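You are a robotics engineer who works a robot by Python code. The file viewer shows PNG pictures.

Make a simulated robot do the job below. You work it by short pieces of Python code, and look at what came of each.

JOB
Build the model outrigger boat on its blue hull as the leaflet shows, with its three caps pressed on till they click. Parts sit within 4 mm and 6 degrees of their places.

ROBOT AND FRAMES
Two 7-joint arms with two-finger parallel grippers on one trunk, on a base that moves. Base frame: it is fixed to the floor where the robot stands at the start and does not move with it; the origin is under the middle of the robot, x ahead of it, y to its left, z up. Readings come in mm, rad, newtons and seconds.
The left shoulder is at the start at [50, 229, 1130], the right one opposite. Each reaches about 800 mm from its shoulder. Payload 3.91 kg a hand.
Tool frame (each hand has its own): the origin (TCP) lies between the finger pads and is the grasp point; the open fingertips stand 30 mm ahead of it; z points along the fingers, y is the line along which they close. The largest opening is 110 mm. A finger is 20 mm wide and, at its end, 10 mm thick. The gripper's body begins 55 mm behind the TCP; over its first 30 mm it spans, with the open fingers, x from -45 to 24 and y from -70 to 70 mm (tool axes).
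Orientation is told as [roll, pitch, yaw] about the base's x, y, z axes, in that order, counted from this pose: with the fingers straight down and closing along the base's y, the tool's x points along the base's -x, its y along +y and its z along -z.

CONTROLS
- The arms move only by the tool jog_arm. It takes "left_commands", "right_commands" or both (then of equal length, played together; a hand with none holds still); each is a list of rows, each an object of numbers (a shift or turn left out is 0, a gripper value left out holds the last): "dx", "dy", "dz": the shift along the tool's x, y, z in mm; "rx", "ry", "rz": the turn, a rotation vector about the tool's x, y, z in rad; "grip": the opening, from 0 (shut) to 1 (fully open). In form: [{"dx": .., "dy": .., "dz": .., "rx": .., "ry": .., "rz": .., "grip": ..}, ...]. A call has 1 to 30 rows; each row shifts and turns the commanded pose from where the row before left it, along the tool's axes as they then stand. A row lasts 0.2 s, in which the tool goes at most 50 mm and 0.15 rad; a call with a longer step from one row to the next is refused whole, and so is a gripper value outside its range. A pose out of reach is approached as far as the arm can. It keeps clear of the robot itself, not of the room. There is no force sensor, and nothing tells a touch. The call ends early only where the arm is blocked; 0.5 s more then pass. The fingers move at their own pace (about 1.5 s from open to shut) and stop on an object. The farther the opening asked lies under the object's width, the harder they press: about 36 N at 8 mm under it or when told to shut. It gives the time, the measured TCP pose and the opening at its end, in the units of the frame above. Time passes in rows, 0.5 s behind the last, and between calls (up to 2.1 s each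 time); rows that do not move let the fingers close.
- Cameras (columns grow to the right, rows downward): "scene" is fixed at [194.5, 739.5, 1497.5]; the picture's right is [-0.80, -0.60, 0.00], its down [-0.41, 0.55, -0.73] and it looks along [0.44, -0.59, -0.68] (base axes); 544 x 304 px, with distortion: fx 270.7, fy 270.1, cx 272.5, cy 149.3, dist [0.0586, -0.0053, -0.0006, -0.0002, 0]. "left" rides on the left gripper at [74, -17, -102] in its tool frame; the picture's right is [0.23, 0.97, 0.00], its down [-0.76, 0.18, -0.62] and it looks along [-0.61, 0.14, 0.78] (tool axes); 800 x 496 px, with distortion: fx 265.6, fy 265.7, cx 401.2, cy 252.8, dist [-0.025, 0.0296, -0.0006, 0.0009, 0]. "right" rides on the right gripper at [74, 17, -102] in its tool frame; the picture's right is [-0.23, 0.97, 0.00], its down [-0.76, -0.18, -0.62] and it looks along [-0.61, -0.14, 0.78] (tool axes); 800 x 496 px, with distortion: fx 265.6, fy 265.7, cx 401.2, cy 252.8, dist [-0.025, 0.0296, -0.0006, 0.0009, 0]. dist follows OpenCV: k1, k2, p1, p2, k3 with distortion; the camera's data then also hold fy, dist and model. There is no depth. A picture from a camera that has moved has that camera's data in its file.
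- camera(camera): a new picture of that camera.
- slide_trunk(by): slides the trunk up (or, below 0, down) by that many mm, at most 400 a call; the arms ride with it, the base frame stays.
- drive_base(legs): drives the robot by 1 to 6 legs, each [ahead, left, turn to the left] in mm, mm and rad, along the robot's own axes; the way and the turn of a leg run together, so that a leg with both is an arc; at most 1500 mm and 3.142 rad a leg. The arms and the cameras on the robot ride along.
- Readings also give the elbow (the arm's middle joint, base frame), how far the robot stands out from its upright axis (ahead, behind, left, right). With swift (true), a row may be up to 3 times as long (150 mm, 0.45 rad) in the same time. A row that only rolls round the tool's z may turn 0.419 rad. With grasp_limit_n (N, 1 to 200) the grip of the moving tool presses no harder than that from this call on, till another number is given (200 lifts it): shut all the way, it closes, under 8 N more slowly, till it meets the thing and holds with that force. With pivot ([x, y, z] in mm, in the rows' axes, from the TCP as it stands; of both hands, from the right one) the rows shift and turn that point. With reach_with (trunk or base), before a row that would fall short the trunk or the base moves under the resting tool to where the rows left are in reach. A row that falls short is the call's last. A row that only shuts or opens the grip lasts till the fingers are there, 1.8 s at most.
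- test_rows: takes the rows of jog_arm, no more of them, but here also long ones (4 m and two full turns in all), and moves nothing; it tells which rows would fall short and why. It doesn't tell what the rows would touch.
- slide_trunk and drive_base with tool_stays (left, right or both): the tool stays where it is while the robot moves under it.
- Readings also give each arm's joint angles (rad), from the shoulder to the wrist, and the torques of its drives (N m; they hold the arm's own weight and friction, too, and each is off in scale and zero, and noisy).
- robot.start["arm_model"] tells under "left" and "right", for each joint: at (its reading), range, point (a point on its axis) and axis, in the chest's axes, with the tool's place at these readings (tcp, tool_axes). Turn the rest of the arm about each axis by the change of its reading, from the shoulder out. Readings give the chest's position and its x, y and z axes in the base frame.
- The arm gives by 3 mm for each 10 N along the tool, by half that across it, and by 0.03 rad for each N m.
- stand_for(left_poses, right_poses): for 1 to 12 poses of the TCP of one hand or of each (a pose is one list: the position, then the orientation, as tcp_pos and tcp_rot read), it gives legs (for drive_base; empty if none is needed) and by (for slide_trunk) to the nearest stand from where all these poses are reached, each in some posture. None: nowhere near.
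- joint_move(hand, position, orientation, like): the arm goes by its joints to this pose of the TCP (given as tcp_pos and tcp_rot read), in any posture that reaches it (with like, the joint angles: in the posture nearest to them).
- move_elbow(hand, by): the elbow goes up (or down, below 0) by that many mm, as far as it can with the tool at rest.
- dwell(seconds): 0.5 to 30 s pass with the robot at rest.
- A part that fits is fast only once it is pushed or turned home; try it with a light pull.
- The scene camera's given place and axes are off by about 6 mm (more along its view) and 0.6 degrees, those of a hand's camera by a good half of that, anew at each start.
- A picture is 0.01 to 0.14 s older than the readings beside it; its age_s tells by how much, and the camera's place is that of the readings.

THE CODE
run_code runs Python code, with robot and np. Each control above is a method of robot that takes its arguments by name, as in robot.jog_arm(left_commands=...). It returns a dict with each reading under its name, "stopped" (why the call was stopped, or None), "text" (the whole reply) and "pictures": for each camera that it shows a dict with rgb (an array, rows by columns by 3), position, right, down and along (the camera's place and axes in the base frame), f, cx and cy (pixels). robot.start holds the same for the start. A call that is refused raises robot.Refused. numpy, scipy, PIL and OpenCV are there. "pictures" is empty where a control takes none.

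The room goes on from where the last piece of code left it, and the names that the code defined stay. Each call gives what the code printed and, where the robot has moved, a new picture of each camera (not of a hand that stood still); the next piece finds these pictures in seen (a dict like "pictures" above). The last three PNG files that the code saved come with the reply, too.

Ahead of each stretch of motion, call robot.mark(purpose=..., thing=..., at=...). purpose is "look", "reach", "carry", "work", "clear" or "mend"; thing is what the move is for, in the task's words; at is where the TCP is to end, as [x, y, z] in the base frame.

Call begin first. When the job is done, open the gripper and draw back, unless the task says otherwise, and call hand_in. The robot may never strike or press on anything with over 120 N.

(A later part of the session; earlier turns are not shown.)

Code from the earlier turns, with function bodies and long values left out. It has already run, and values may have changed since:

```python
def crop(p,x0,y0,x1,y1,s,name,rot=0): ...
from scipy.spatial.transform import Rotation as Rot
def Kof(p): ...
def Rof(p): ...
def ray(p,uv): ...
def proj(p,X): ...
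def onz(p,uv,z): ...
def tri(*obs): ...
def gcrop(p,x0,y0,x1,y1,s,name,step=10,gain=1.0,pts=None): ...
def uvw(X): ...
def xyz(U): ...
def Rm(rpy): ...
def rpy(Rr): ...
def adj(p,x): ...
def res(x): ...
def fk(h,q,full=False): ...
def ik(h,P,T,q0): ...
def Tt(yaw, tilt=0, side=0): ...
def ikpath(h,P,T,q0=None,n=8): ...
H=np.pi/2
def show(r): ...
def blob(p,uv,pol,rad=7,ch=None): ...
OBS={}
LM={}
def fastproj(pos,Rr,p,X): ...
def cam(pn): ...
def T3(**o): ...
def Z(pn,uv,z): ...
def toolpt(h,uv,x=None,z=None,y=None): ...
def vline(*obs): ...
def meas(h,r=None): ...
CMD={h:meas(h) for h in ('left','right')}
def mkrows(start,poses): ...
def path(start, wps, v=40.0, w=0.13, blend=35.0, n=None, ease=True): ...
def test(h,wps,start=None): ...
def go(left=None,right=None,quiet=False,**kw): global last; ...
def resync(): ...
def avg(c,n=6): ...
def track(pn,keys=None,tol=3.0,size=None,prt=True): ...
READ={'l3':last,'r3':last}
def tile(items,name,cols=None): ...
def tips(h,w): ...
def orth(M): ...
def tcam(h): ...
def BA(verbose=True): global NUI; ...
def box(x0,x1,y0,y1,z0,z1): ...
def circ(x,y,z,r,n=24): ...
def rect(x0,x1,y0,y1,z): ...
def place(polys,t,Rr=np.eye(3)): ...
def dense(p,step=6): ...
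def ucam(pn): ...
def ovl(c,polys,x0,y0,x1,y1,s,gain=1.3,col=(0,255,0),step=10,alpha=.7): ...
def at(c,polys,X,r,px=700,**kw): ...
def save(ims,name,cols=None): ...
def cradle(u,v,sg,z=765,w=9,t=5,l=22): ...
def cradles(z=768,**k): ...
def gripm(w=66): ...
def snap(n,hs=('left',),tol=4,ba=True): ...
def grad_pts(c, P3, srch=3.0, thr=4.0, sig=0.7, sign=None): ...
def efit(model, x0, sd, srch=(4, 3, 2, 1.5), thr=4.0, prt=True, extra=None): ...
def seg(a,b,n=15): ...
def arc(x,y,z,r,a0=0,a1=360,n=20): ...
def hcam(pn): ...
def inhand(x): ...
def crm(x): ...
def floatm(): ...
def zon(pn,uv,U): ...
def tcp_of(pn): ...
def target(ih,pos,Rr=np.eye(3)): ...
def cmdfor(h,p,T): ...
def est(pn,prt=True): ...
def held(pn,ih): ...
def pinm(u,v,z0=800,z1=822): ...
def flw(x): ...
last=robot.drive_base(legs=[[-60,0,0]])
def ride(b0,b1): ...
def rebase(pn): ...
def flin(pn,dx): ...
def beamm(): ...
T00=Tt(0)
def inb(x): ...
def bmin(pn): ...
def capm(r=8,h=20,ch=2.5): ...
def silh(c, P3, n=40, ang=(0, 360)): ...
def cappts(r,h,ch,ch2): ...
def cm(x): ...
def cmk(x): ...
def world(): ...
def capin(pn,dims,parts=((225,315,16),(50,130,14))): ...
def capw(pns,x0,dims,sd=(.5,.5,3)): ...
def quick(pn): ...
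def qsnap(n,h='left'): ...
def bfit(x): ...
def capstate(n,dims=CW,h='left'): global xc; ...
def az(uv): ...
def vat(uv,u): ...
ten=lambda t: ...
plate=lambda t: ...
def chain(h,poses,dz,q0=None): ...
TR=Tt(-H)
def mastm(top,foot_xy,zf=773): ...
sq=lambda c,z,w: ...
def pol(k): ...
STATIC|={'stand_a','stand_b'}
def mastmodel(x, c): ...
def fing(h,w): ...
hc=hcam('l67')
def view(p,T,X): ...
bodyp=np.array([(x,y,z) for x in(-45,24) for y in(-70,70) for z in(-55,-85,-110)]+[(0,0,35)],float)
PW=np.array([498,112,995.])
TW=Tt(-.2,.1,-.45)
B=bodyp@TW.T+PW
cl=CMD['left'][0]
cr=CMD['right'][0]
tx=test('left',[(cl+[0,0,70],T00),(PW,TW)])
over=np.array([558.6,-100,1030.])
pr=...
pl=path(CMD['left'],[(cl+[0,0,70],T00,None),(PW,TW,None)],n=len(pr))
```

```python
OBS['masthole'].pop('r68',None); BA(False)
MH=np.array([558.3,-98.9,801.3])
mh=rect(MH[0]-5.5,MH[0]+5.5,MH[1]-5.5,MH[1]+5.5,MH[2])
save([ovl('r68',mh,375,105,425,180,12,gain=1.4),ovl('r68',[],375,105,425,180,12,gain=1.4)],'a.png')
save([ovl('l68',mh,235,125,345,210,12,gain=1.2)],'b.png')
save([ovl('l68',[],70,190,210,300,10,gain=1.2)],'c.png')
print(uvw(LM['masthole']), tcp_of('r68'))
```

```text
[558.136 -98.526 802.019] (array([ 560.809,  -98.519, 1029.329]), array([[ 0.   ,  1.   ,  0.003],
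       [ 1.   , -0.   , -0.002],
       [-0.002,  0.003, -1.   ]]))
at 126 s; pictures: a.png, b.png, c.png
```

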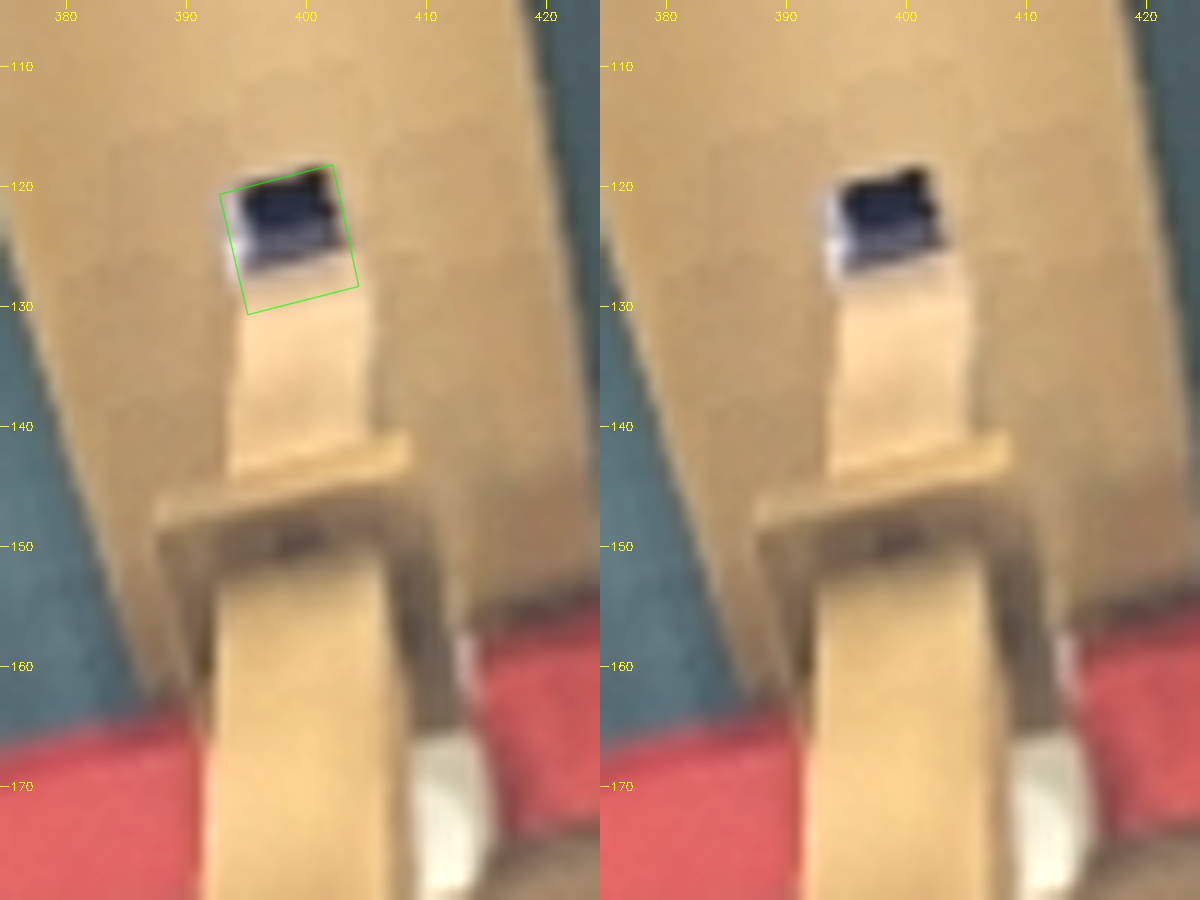

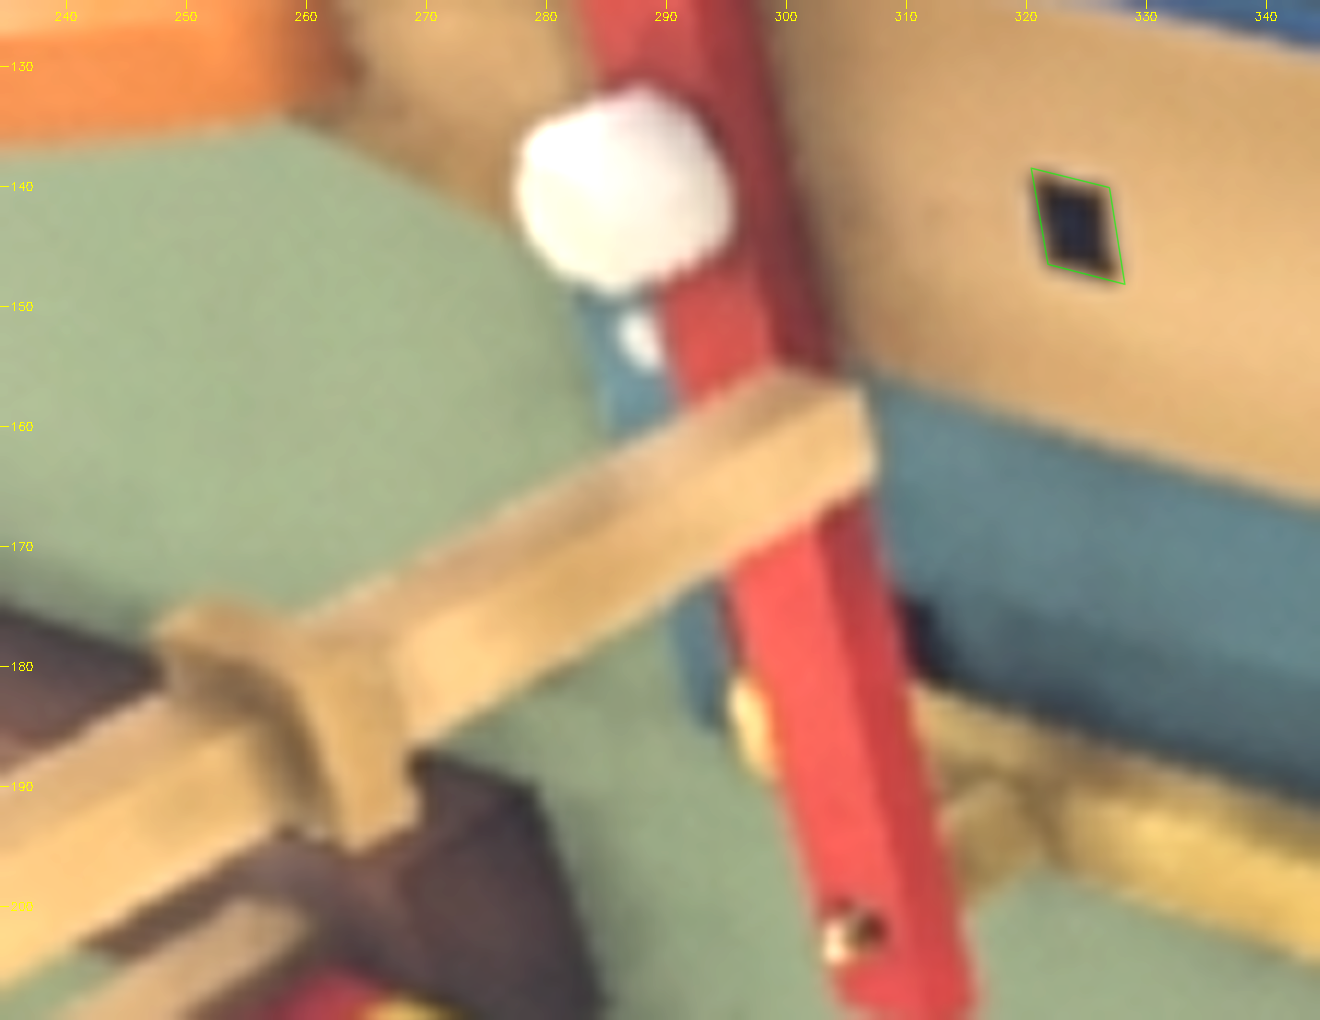

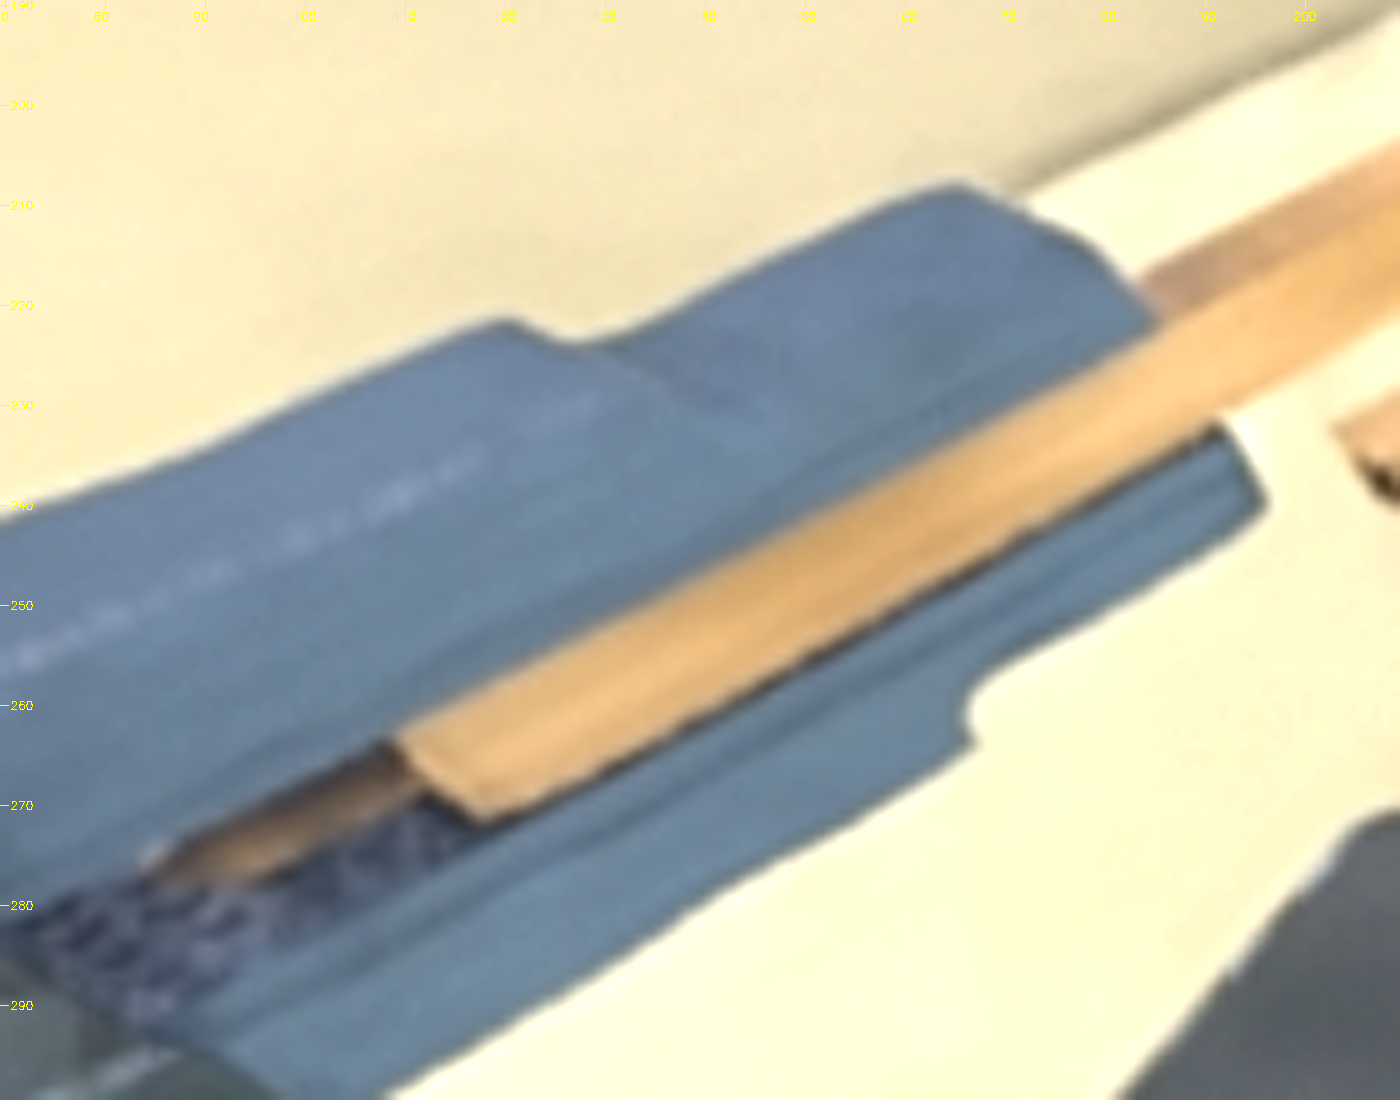

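```python
print(T3(l68=(307.5,163.5),r68=(403.5,125.5)),T3(l68=(306,157),r68=(394.7,127.7)),T3(l68=(108.5,263.5),r68=(387.5,268.5)),T3(l68=(117.5,272),r68=(409.5,264)))
print('collar',T3(l68=(264,195.3),r68=(409.3,143.5)),T3(l68=(269.5,191.5),r68=(408.3,140.3)),T3(l68=(247.3,177),r68=(391,166)))
def mastE(x,cl,cr,zmin=4):
    # x: foot(3), rotvec(3), w, L, zc0, zc1, wc
    Rr=Rot.from_rotvec(x[3:6]).as_matrix(); P=lambda a,b,z,w=x[6]: x[:3]+Rr@[a*w,b*w,z]
    L,z0,z1,wc=x[7:11]; E=[]
    if cl is not None:
        E+=[(cl,seg(P(-1,-1,z1+22),P(-1,-1,L-65),20)),(cl,seg(P(1,1,z1+8),P(1,1,L-8),30)),(cl,seg(P(-1,1,L-50),P(-1,1,L-5),10)),(cl,seg(P(-.7,1,L),P(.7,1,L),5)),
            (cl,seg(P(-1,-1,zmin),P(-1,-1,z0-10),12)),(cl,seg(P(1,1,zmin),P(1,1,z0-10),12)),
            (cl,seg(P(1,1,z0+1,wc),P(1,1,z1-1,wc),3)),(cl,seg(P(-1,-1,z0+1,wc),P(-1,-1,z1-1,wc),3)),(cl,seg(P(-.6,1,z1,wc),P(.8,1,z1,wc),6)),(cl,seg(P(.3,1,z0,wc),P(.8,1,z0,wc),3))]
        if zmin<5: E+=[(cl,seg(P(-.6,1,0),P(.6,1,0),5)),(cl,seg(P(-1,-.6,0),P(-1,.6,0),4))]
    if cr is not None:
        E+=[(cr,seg(P(-1,1,z1+22),P(-1,1,L-8),25)),(cr,seg(P(-.7,1,L),P(.7,1,L),6)),(cr,seg(P(-1,1,zmin+4),P(-1,1,z0-14),8)),(cr,seg(P(1,1,z1+25),P(1,1,L-65),10)),
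            (cr,seg(P(-.8,1,z1,wc),P(.8,1,z1,wc),6)),(cr,seg(P(-1,.6,z1,wc),P(-1,-.4,z1,wc),5))]
        if zmin<5: E+=[(cr,seg(P(-.6,1,0),P(.6,1,0),5))]
    return E
cl_,cr_=ucam('l68'),ucam('r68')
xm=efit(lambda x:mastE(x,cl_,cr_),[561,-97.5,848,0.005,0,0,5,202,60,66,9],[2,2,4,.02,.01,.02,.2,4,4,4,.5],srch=(3,3,2,1.5))
save([ovl('l68',[m[1] for m in mastE(xm,cl_,None)],90,130,330,290,5,gain=1.1),ovl('r68',[m[1] for m in mastE(xm,None,cr_)],370,110,430,280,5,gain=1.3)],'a.png') if False else None
a=ovl('l68',[m[1] for m in mastE(xm,cl_,None)],90,130,330,300,5,gain=1.1); b=ovl('r68',[m[1] for m in mastE(xm,None,cr_)],370,110,430,280,5,gain=1.3)
save(np.hstack([a,b]),'a.png')
```

```text
(array([565.6, -90.1, 848.3]), [0.2, 0.2]) (array([556.8, -89.9, 848.7]), [0.3, 0.3]) (array([ 556.6,  -89.3, 1055.5]), [0.5, 0.5]) (array([ 565.1,  -88.7, 1055.9]), [0.5, 0.5])
collar (array([569.7, -85.9, 924. ]), [0.3, 0.3]) (array([569.2, -85.8, 916.1]), [0.3, 0.3]) (array([551.7, -99.4, 925.2]), [1.0, 1.0])
fit [561.527 -94.987 848.467  -0.001  -0.004  -0.011   5.009 206.241  66.43   68.973   7.242] 
 sd [0.107 0.168 0.371 0.001 0.001 0.012 0.036 0.442 0.529 0.718 0.159]
 res [(20, 20, 0.49), (30, 30, 0.16), (10, 10, 0.15), (1, 5, 1.62), (12, 12, 0.31), (12, 12, 0.22), (0, 3, None), (3, 3, 0.31), (2, 6, 2.05), (3, 3, 0.17), (5, 5, 0.26), (4, 4, 0.4), (25, 25, 0.12), (6, 6, 0.13), (8, 8, 0.15), (7, 10, 0.2), (6, 6, 0.1), (3, 5, 0.39), (5, 5, 0.15)]
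at 126 s; pictures: a.png
```

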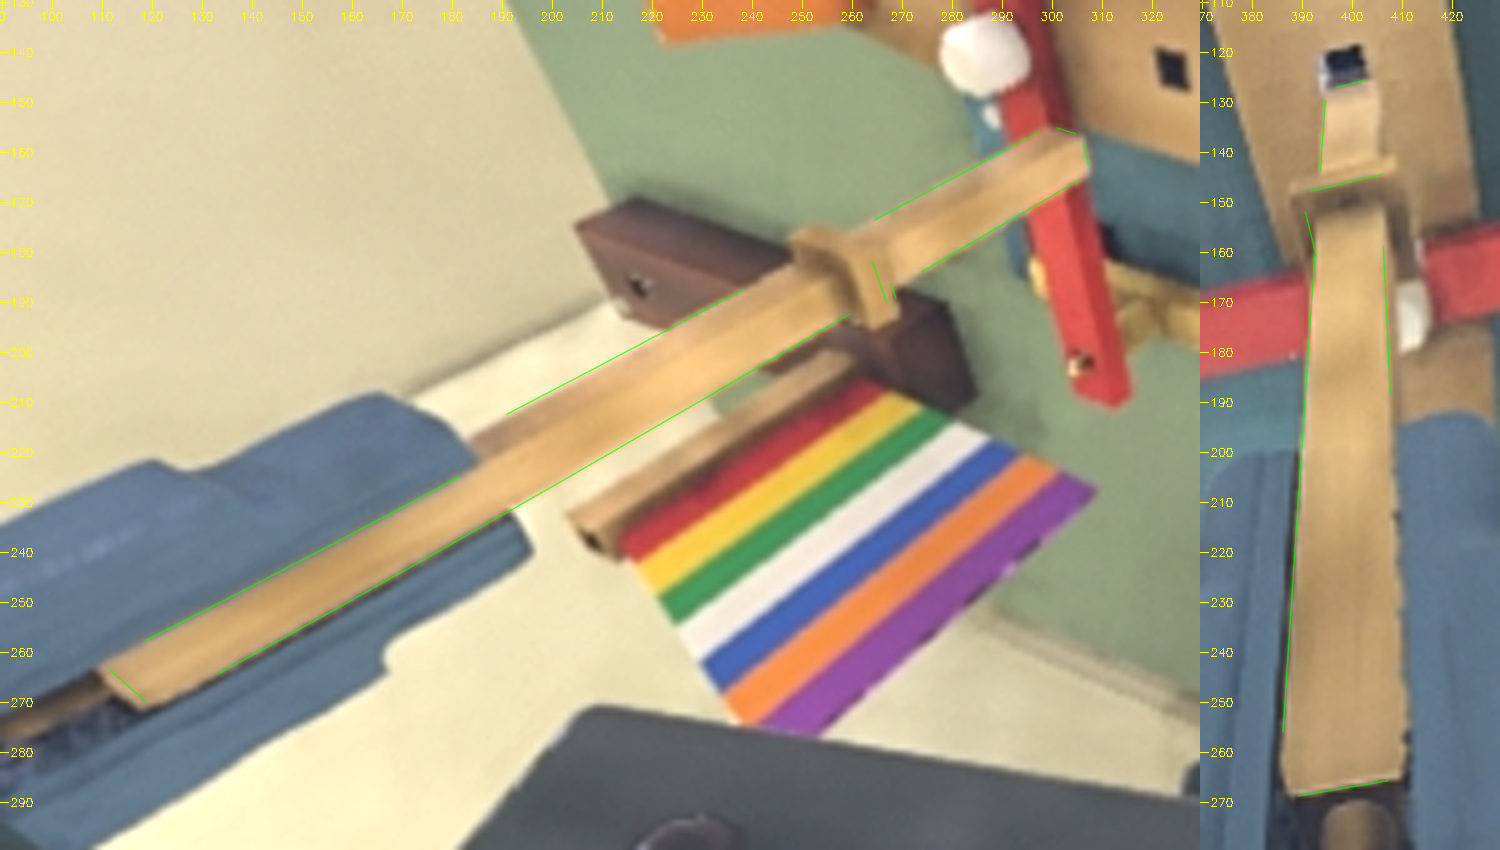

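```python
def nudge(h,po,rv,goal):
    Rr=Rot.from_rotvec(-np.array(rv,float)).as_matrix(); p,T=CMD[h]
    return np.array(goal,float)+Rr@(p-po),Rr@T
xm[8:11]=[67.7,75.7,8.8]
MH=np.array([558.25,-98.75,801.3])
p1,T1=nudge('right',xm[:3],[xm[3],xm[4],0],MH+[0,0,4])
robot.mark(purpose='carry',thing='mast',at=list(xyz(p1-[0,0,34])))
go(right=path(CMD['right'],[(p1+[0,0,15],T1,None),(p1,T1,None)],v=14))
STATIC.discard('masthole')
snap(69,('left','right'))
cl_,cr_=ucam('l69'),ucam('r69')
x0=np.r_[MH+[0,0,4],0,0,0,xm[6:]]
xm2=efit(lambda x:mastE(x,cl_,cr_),x0,[2,2,2,.01,.01,.003,.02,.3,.5,.5,.3],srch=(3,3,2,1.5))
mh=rect(MH[0]-5.5,MH[0]+5.5,MH[1]-5.5,MH[1]+5.5,MH[2])
save([ovl('l69',mh+[(m[1],(255,0,0)) for m in mastE(xm2,cl_,None)],280,125,340,180,14,gain=1.1),ovl('r69',mh+[(m[1],(255,0,0)) for m in mastE(xm2,None,cr_)],375,110,425,165,14,gain=1.3),ovl('l69',[],280,125,340,180,14,gain=1.1),ovl('r69',[],375,110,425,165,14,gain=1.3)],'a.png',2)
```

```text
right at [ 557.1 -102.2  985.7] err [ 1.1  1.7 -1.1] rot err [ 0. -5. -2.] w 9.4 q [ 1.93  0.04 -1.57  1.55 -1.22  1.59 -0.06] t 127.0
l69 {'screw_nl': [0.7, 0.3], 'screw_fl': [0.6, 0.3], 'rack_l': [1.6, 0.6], 'rack_r': [0.7, 0.4], 'screw_nr': [0.5, 0.6]}
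r69 {'screw_fr': [-0.7, -0.0]}
fit [557.782 -98.888 803.513   0.001  -0.004  -0.001   5.021 206.259  67.68   75.683   9.024] 
 sd [0.102 0.154 0.261 0.001 0.001 0.003 0.017 0.253 0.352 0.307 0.124]
 res [(20, 20, 0.23), (30, 30, 0.15), (10, 10, 0.11), (0, 5, None), (11, 12, 0.19), (11, 12, 0.18), (3, 3, 0.19), (1, 3, 0.78), (6, 6, 0.17), (3, 3, 0.24), (2, 5, 1.27), (4, 4, 1.05), (25, 25, 0.13), (6, 6, 0.13), (8, 8, 0.14), (9, 10, 0.11), (6, 6, 0.28), (4, 5, 0.97), (5, 5, 0.26)]
at 127 s; pictures: scene, right, a.png
```

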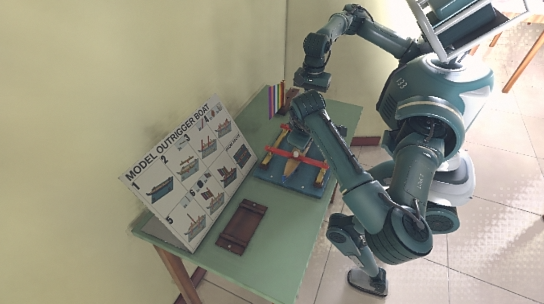

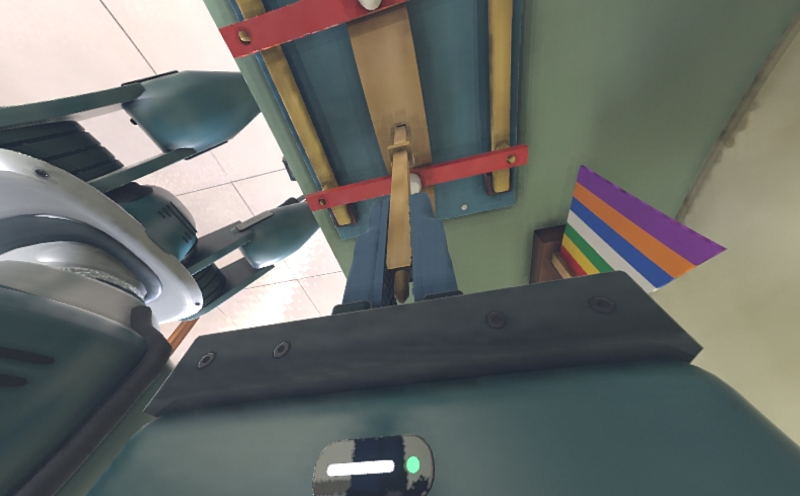

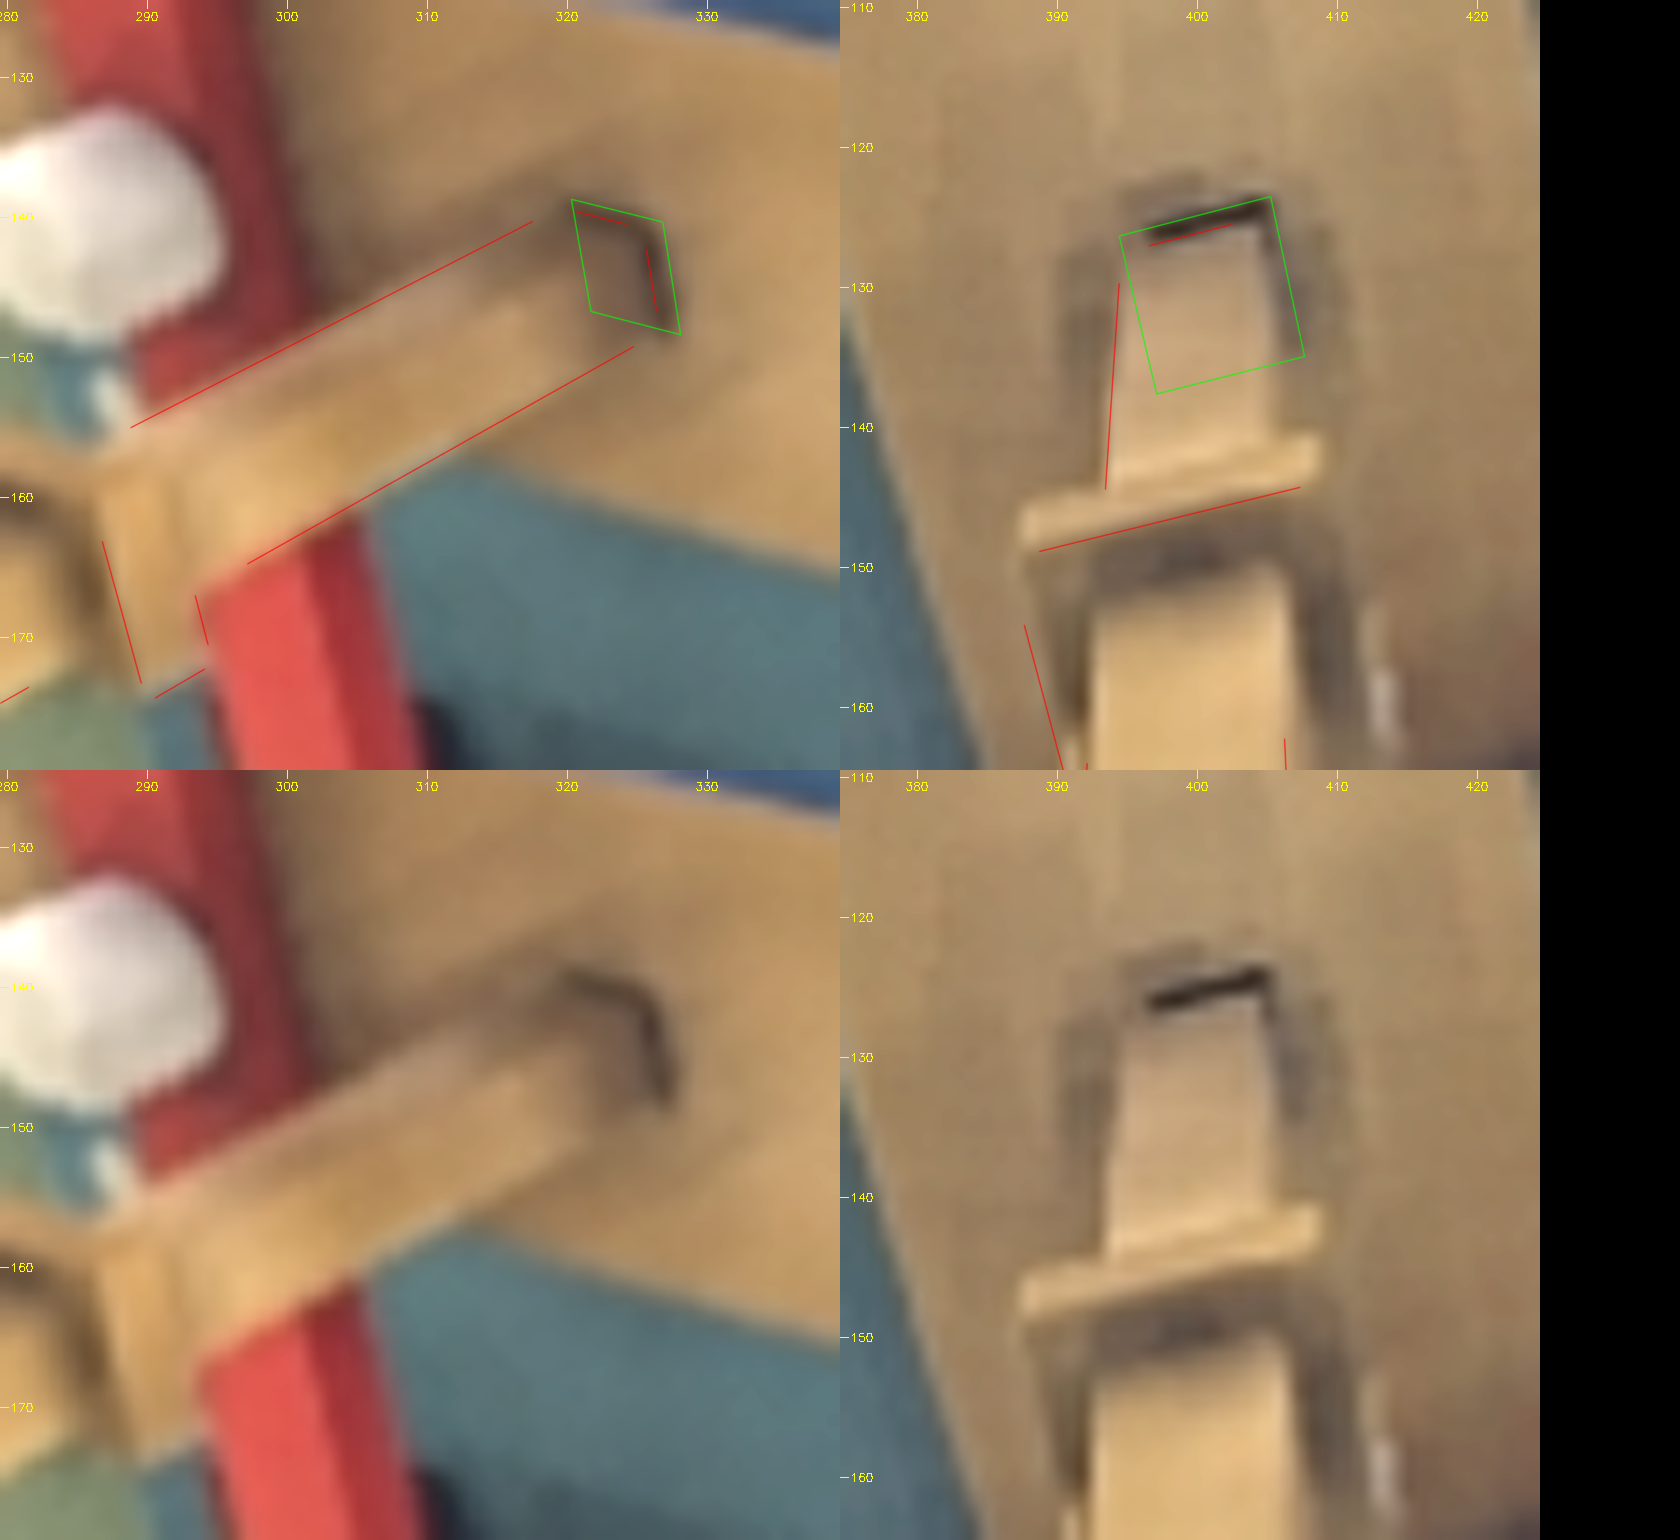

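```python
c0,T0=CMD['right']; d=np.array([.4,.1,0])
go(right=[(c0+d+[0,0,-1],T0,None),(c0+d+[0,0,-4],T0,None),(c0+d+[0,0,-8],T0,None)])
def maststate(n,x0,zmin=12):
    pl=qsnap(n,'left'); pr=qsnap(n,'right'); cl_,cr_=ucam(pl),ucam(pr)
    x=efit(lambda x:mastE(x,cl_,cr_,zmin),x0,[2,2,3,.01,.01,.003,.02,.1,.1,.1,.1],srch=(3,3,2,1.5),prt=False)
    print('mast',x[:3].round(2),(x[3:6]*1e3).round(1),'tcp',tcp_of(pr)[0].round(1),'cmd',CMD['right'][0].round(1),last['right_joint torques'])
    save([ovl(pl,mh+[(m[1],(255,0,0)) for m in mastE(x,cl_,None,zmin)],265,125,345,190,12,gain=1.1),ovl(pr,mh+[(m[1],(255,0,0)) for m in mastE(x,None,cr_,zmin)],375,110,425,175,12,gain=1.3)],'a.png',2)
    return x
print(READ['r69']['right_joint torques'])
xm3=maststate(70,xm2+np.r_[0,0,-7,np.zeros(8)])
```

```text
right at [ 557.3 -103.   977.8] err [ 0.9  0.8 -1. ] rot err [-1.  0. -0.] w 9.4 q [ 1.91  0.05 -1.58  1.55 -1.23  1.58 -0.06] t 128.0
[11.19, 3.33, 7.05, -2.04, -0.22, -0.05, 0.01]
mast [557.38 -98.8  795.38] [ 1.3  2.3 -2.6] tcp [ 557.7 -102.6  976.4] cmd [ 556.4 -103.8  978.8] [11.58, 3.99, 6.99, -1.67, -0.06, 0.44, -0.04]
at 128 s; pictures: scene, right, a.png
```

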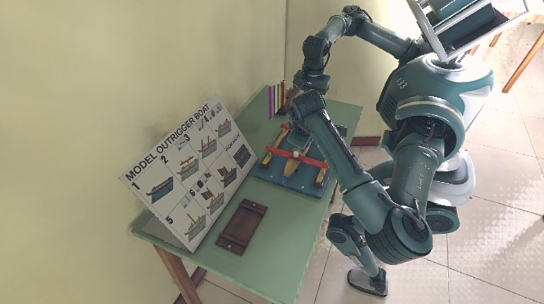

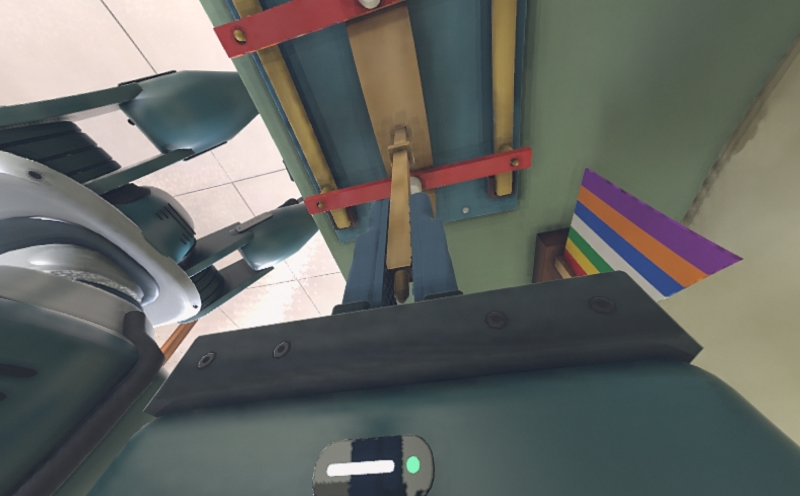

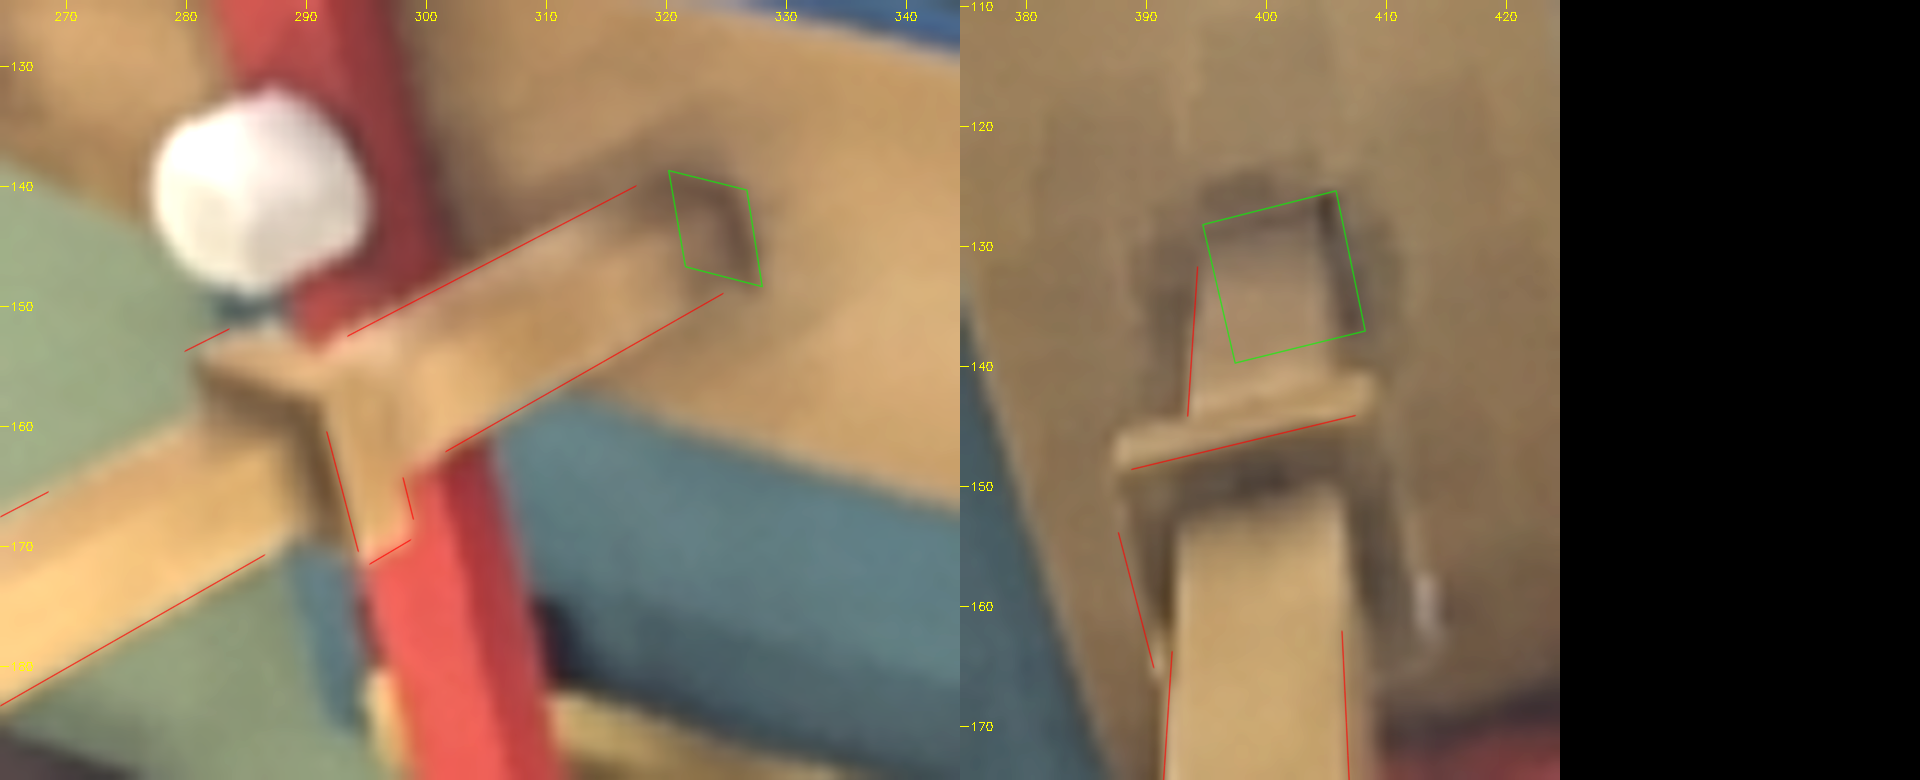

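```python
c0,T0=CMD['right']; d=np.array([.5,0,0])
robot.mark(purpose='work',thing='mast',at=list(xyz(c0+[0,0,-24])))
go(right=[(c0+d+[0,0,-z],T0,None) for z in (4,10,15,18.5,21)])
xm4=maststate(71,xm3+np.r_[0,0,-20,np.zeros(8)],zmin=33)
```

```text
right at [ 557.2 -102.7  957.2] err [ 0.3  1.1 -0.6] rot err [-1. -2. -0.] w 9.4 q [ 1.88  0.05 -1.61  1.58 -1.26  1.55 -0.05] t 129.3
mast [557.08 -98.57 775.75] [ 3.2  2.5 -3.8] tcp [ 557.5 -102.4  957.2] cmd [ 556.9 -103.8  957.8] [11.07, 3.34, 7.03, -2.09, -0.02, 0.31, -0.06]
at 129 s; pictures: scene, right, a.png
```

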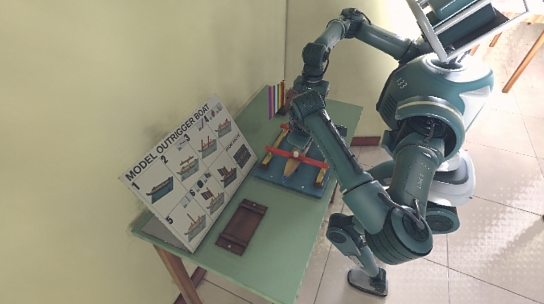

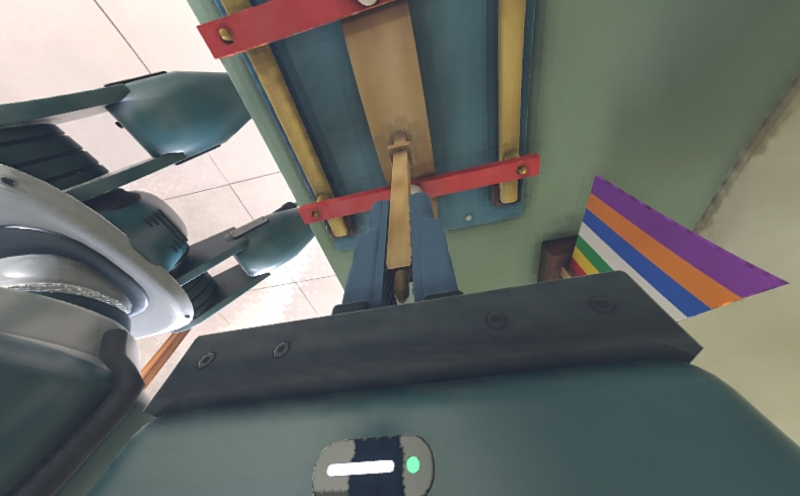

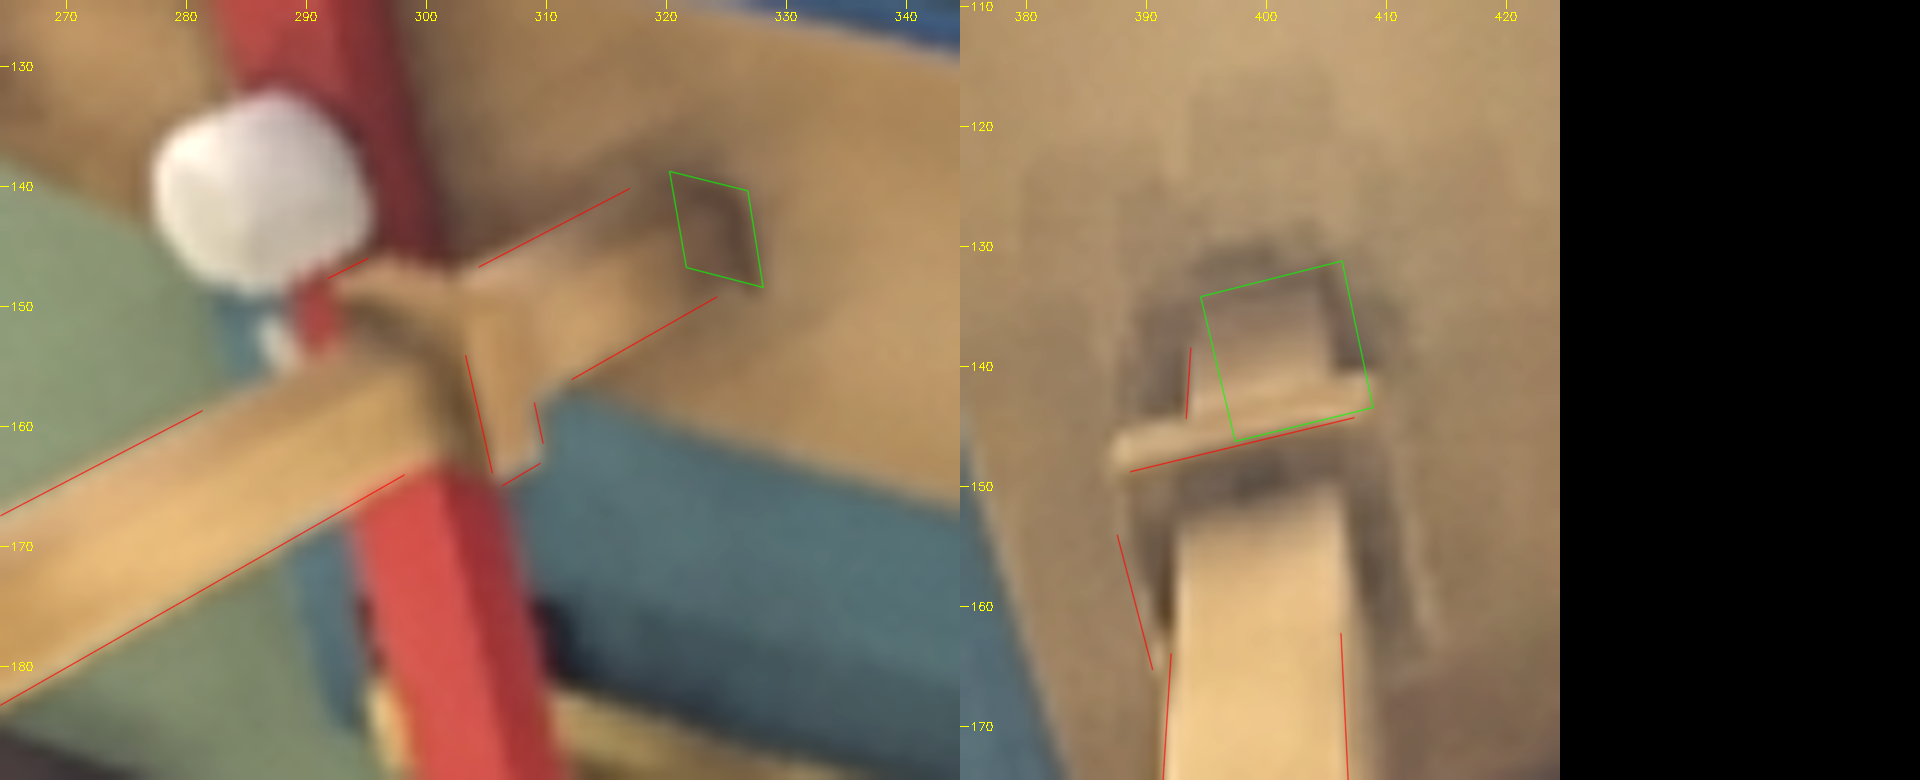

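```python
c0,T0=CMD['right']; d=np.array([.4,0,0])
go(right=[(c0+d+[0,0,-z],T0,None) for z in (2.5,5)])
xm5=maststate(72,xm4+np.r_[0,0,-2,np.zeros(8)],zmin=36)
```

```text
right at [ 557.5 -102.5  956.7] err [0.2 1.3 3.9] rot err [-1.  0. -1.] w 9.4 q [ 1.88  0.05 -1.61  1.57 -1.26  1.55 -0.05] t 129.9
mast [557.31 -98.93 775.05] [ 0.4  2.2 -4.3] tcp [ 557.5 -103.   955.6] cmd [ 557.3 -103.8  952.8] [8.48, 0.55, 4.11, -1.23, -0.24, 0.04, -0.05]
at 130 s; pictures: scene, a.png
```

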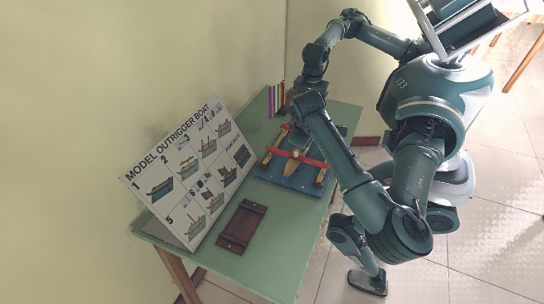

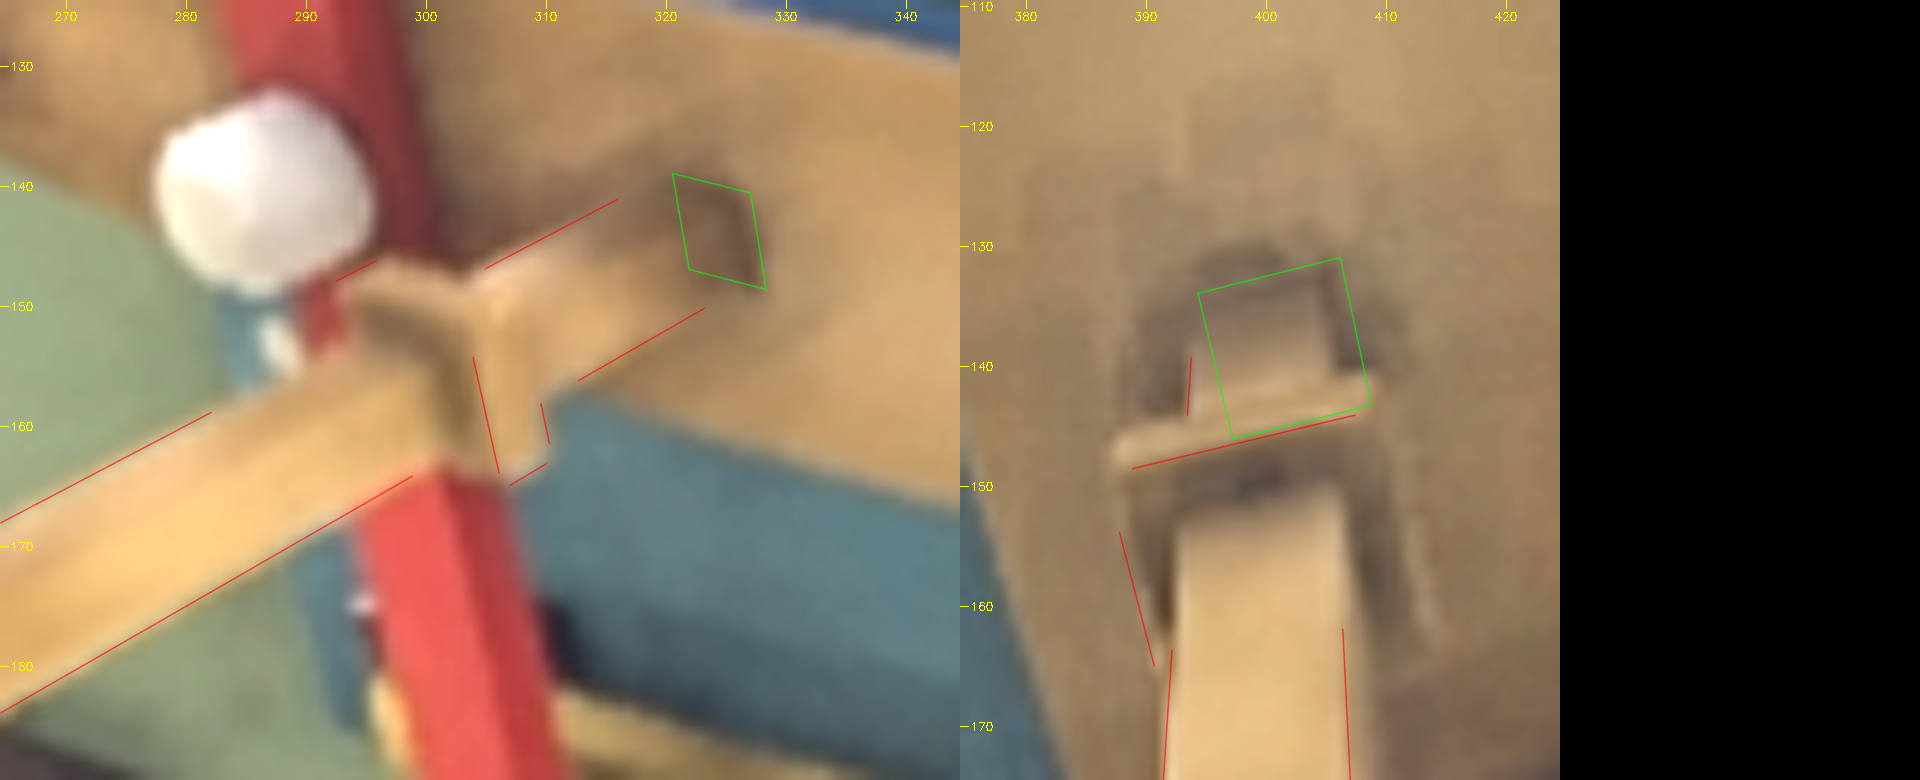

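```python
c0,T0=CMD['right']
robot.mark(purpose='clear',thing='mast',at=list(xyz(c0+[0,0,95])))
go(right=[(c0+[0,0,3.5],T0,None),(c0+[0,0,4],T0,.34)],quiet=True)
TS=Tt(-H,0,-.028); pre=np.array([747.5,-329.3,952.])
robot.mark(purpose='reach',thing='sail',at=list(xyz(pre)))
go(right=path(CMD['right'],[(c0+[0,0,105],T0,None),((720,-310,1010),TS,None),(pre,TS,None)],v=40,blend=30))
snap(73,('left','right'))
est('r73')
```

```text
right at [ 748.2 -327.3  949. ] err [ 0.7  2.  -3. ] rot err [-3. -2.  4.] w 37.3 q [ 1.77  0.4  -1.66  1.15 -1.42  1.66 -0.83] t 133.7
l73 {'screw_nl': [0.6, 0.3], 'screw_fl': [0.4, 0.3], 'rack_l': [1.4, 0.6], 'rack_r': [0.7, 0.5], 'screw_nr': [0.5, 0.6]}
r73 {'screw_fr': [1.1, -1.9], 'stand_a': [0.9, -1.3], 'stand_b': [0.4, -0.3]}
offset by camera [ 0.4   2.34 -4.05] [-0.3  1.   2.5] by reading [ 0.65  2.01 -3.  ] [-3. -2.  4.]
at 134 s; pictures: scene, right
```

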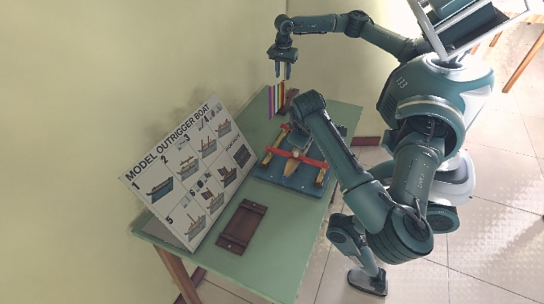

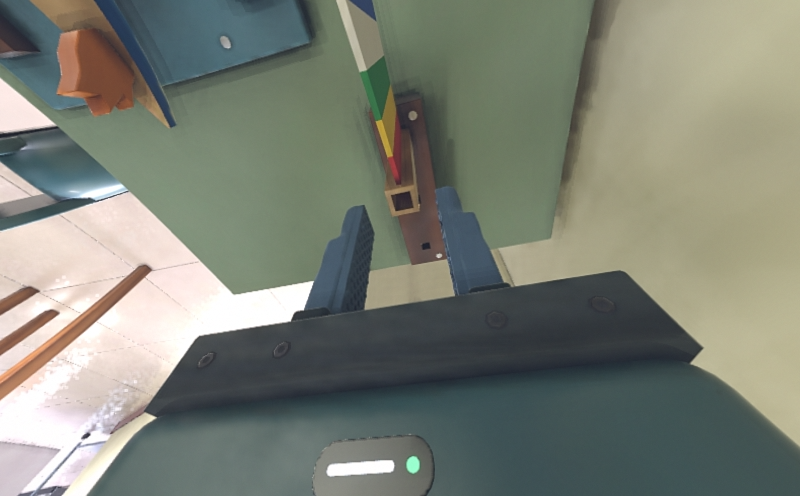

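```python
sl=sq((747.3,-329.8),902,9)+sq((747.3,-333.6),773,9)
save([ovl('r73',sl,370,110,440,225,8,gain=1.6),ovl('r73',[],370,110,440,225,8,gain=1.6)],'a.png')
save([ovl('l73',[],130,130,330,290,7,gain=1.1)],'b.png')
```

```text
at 134 s; pictures: a.png, b.png
```

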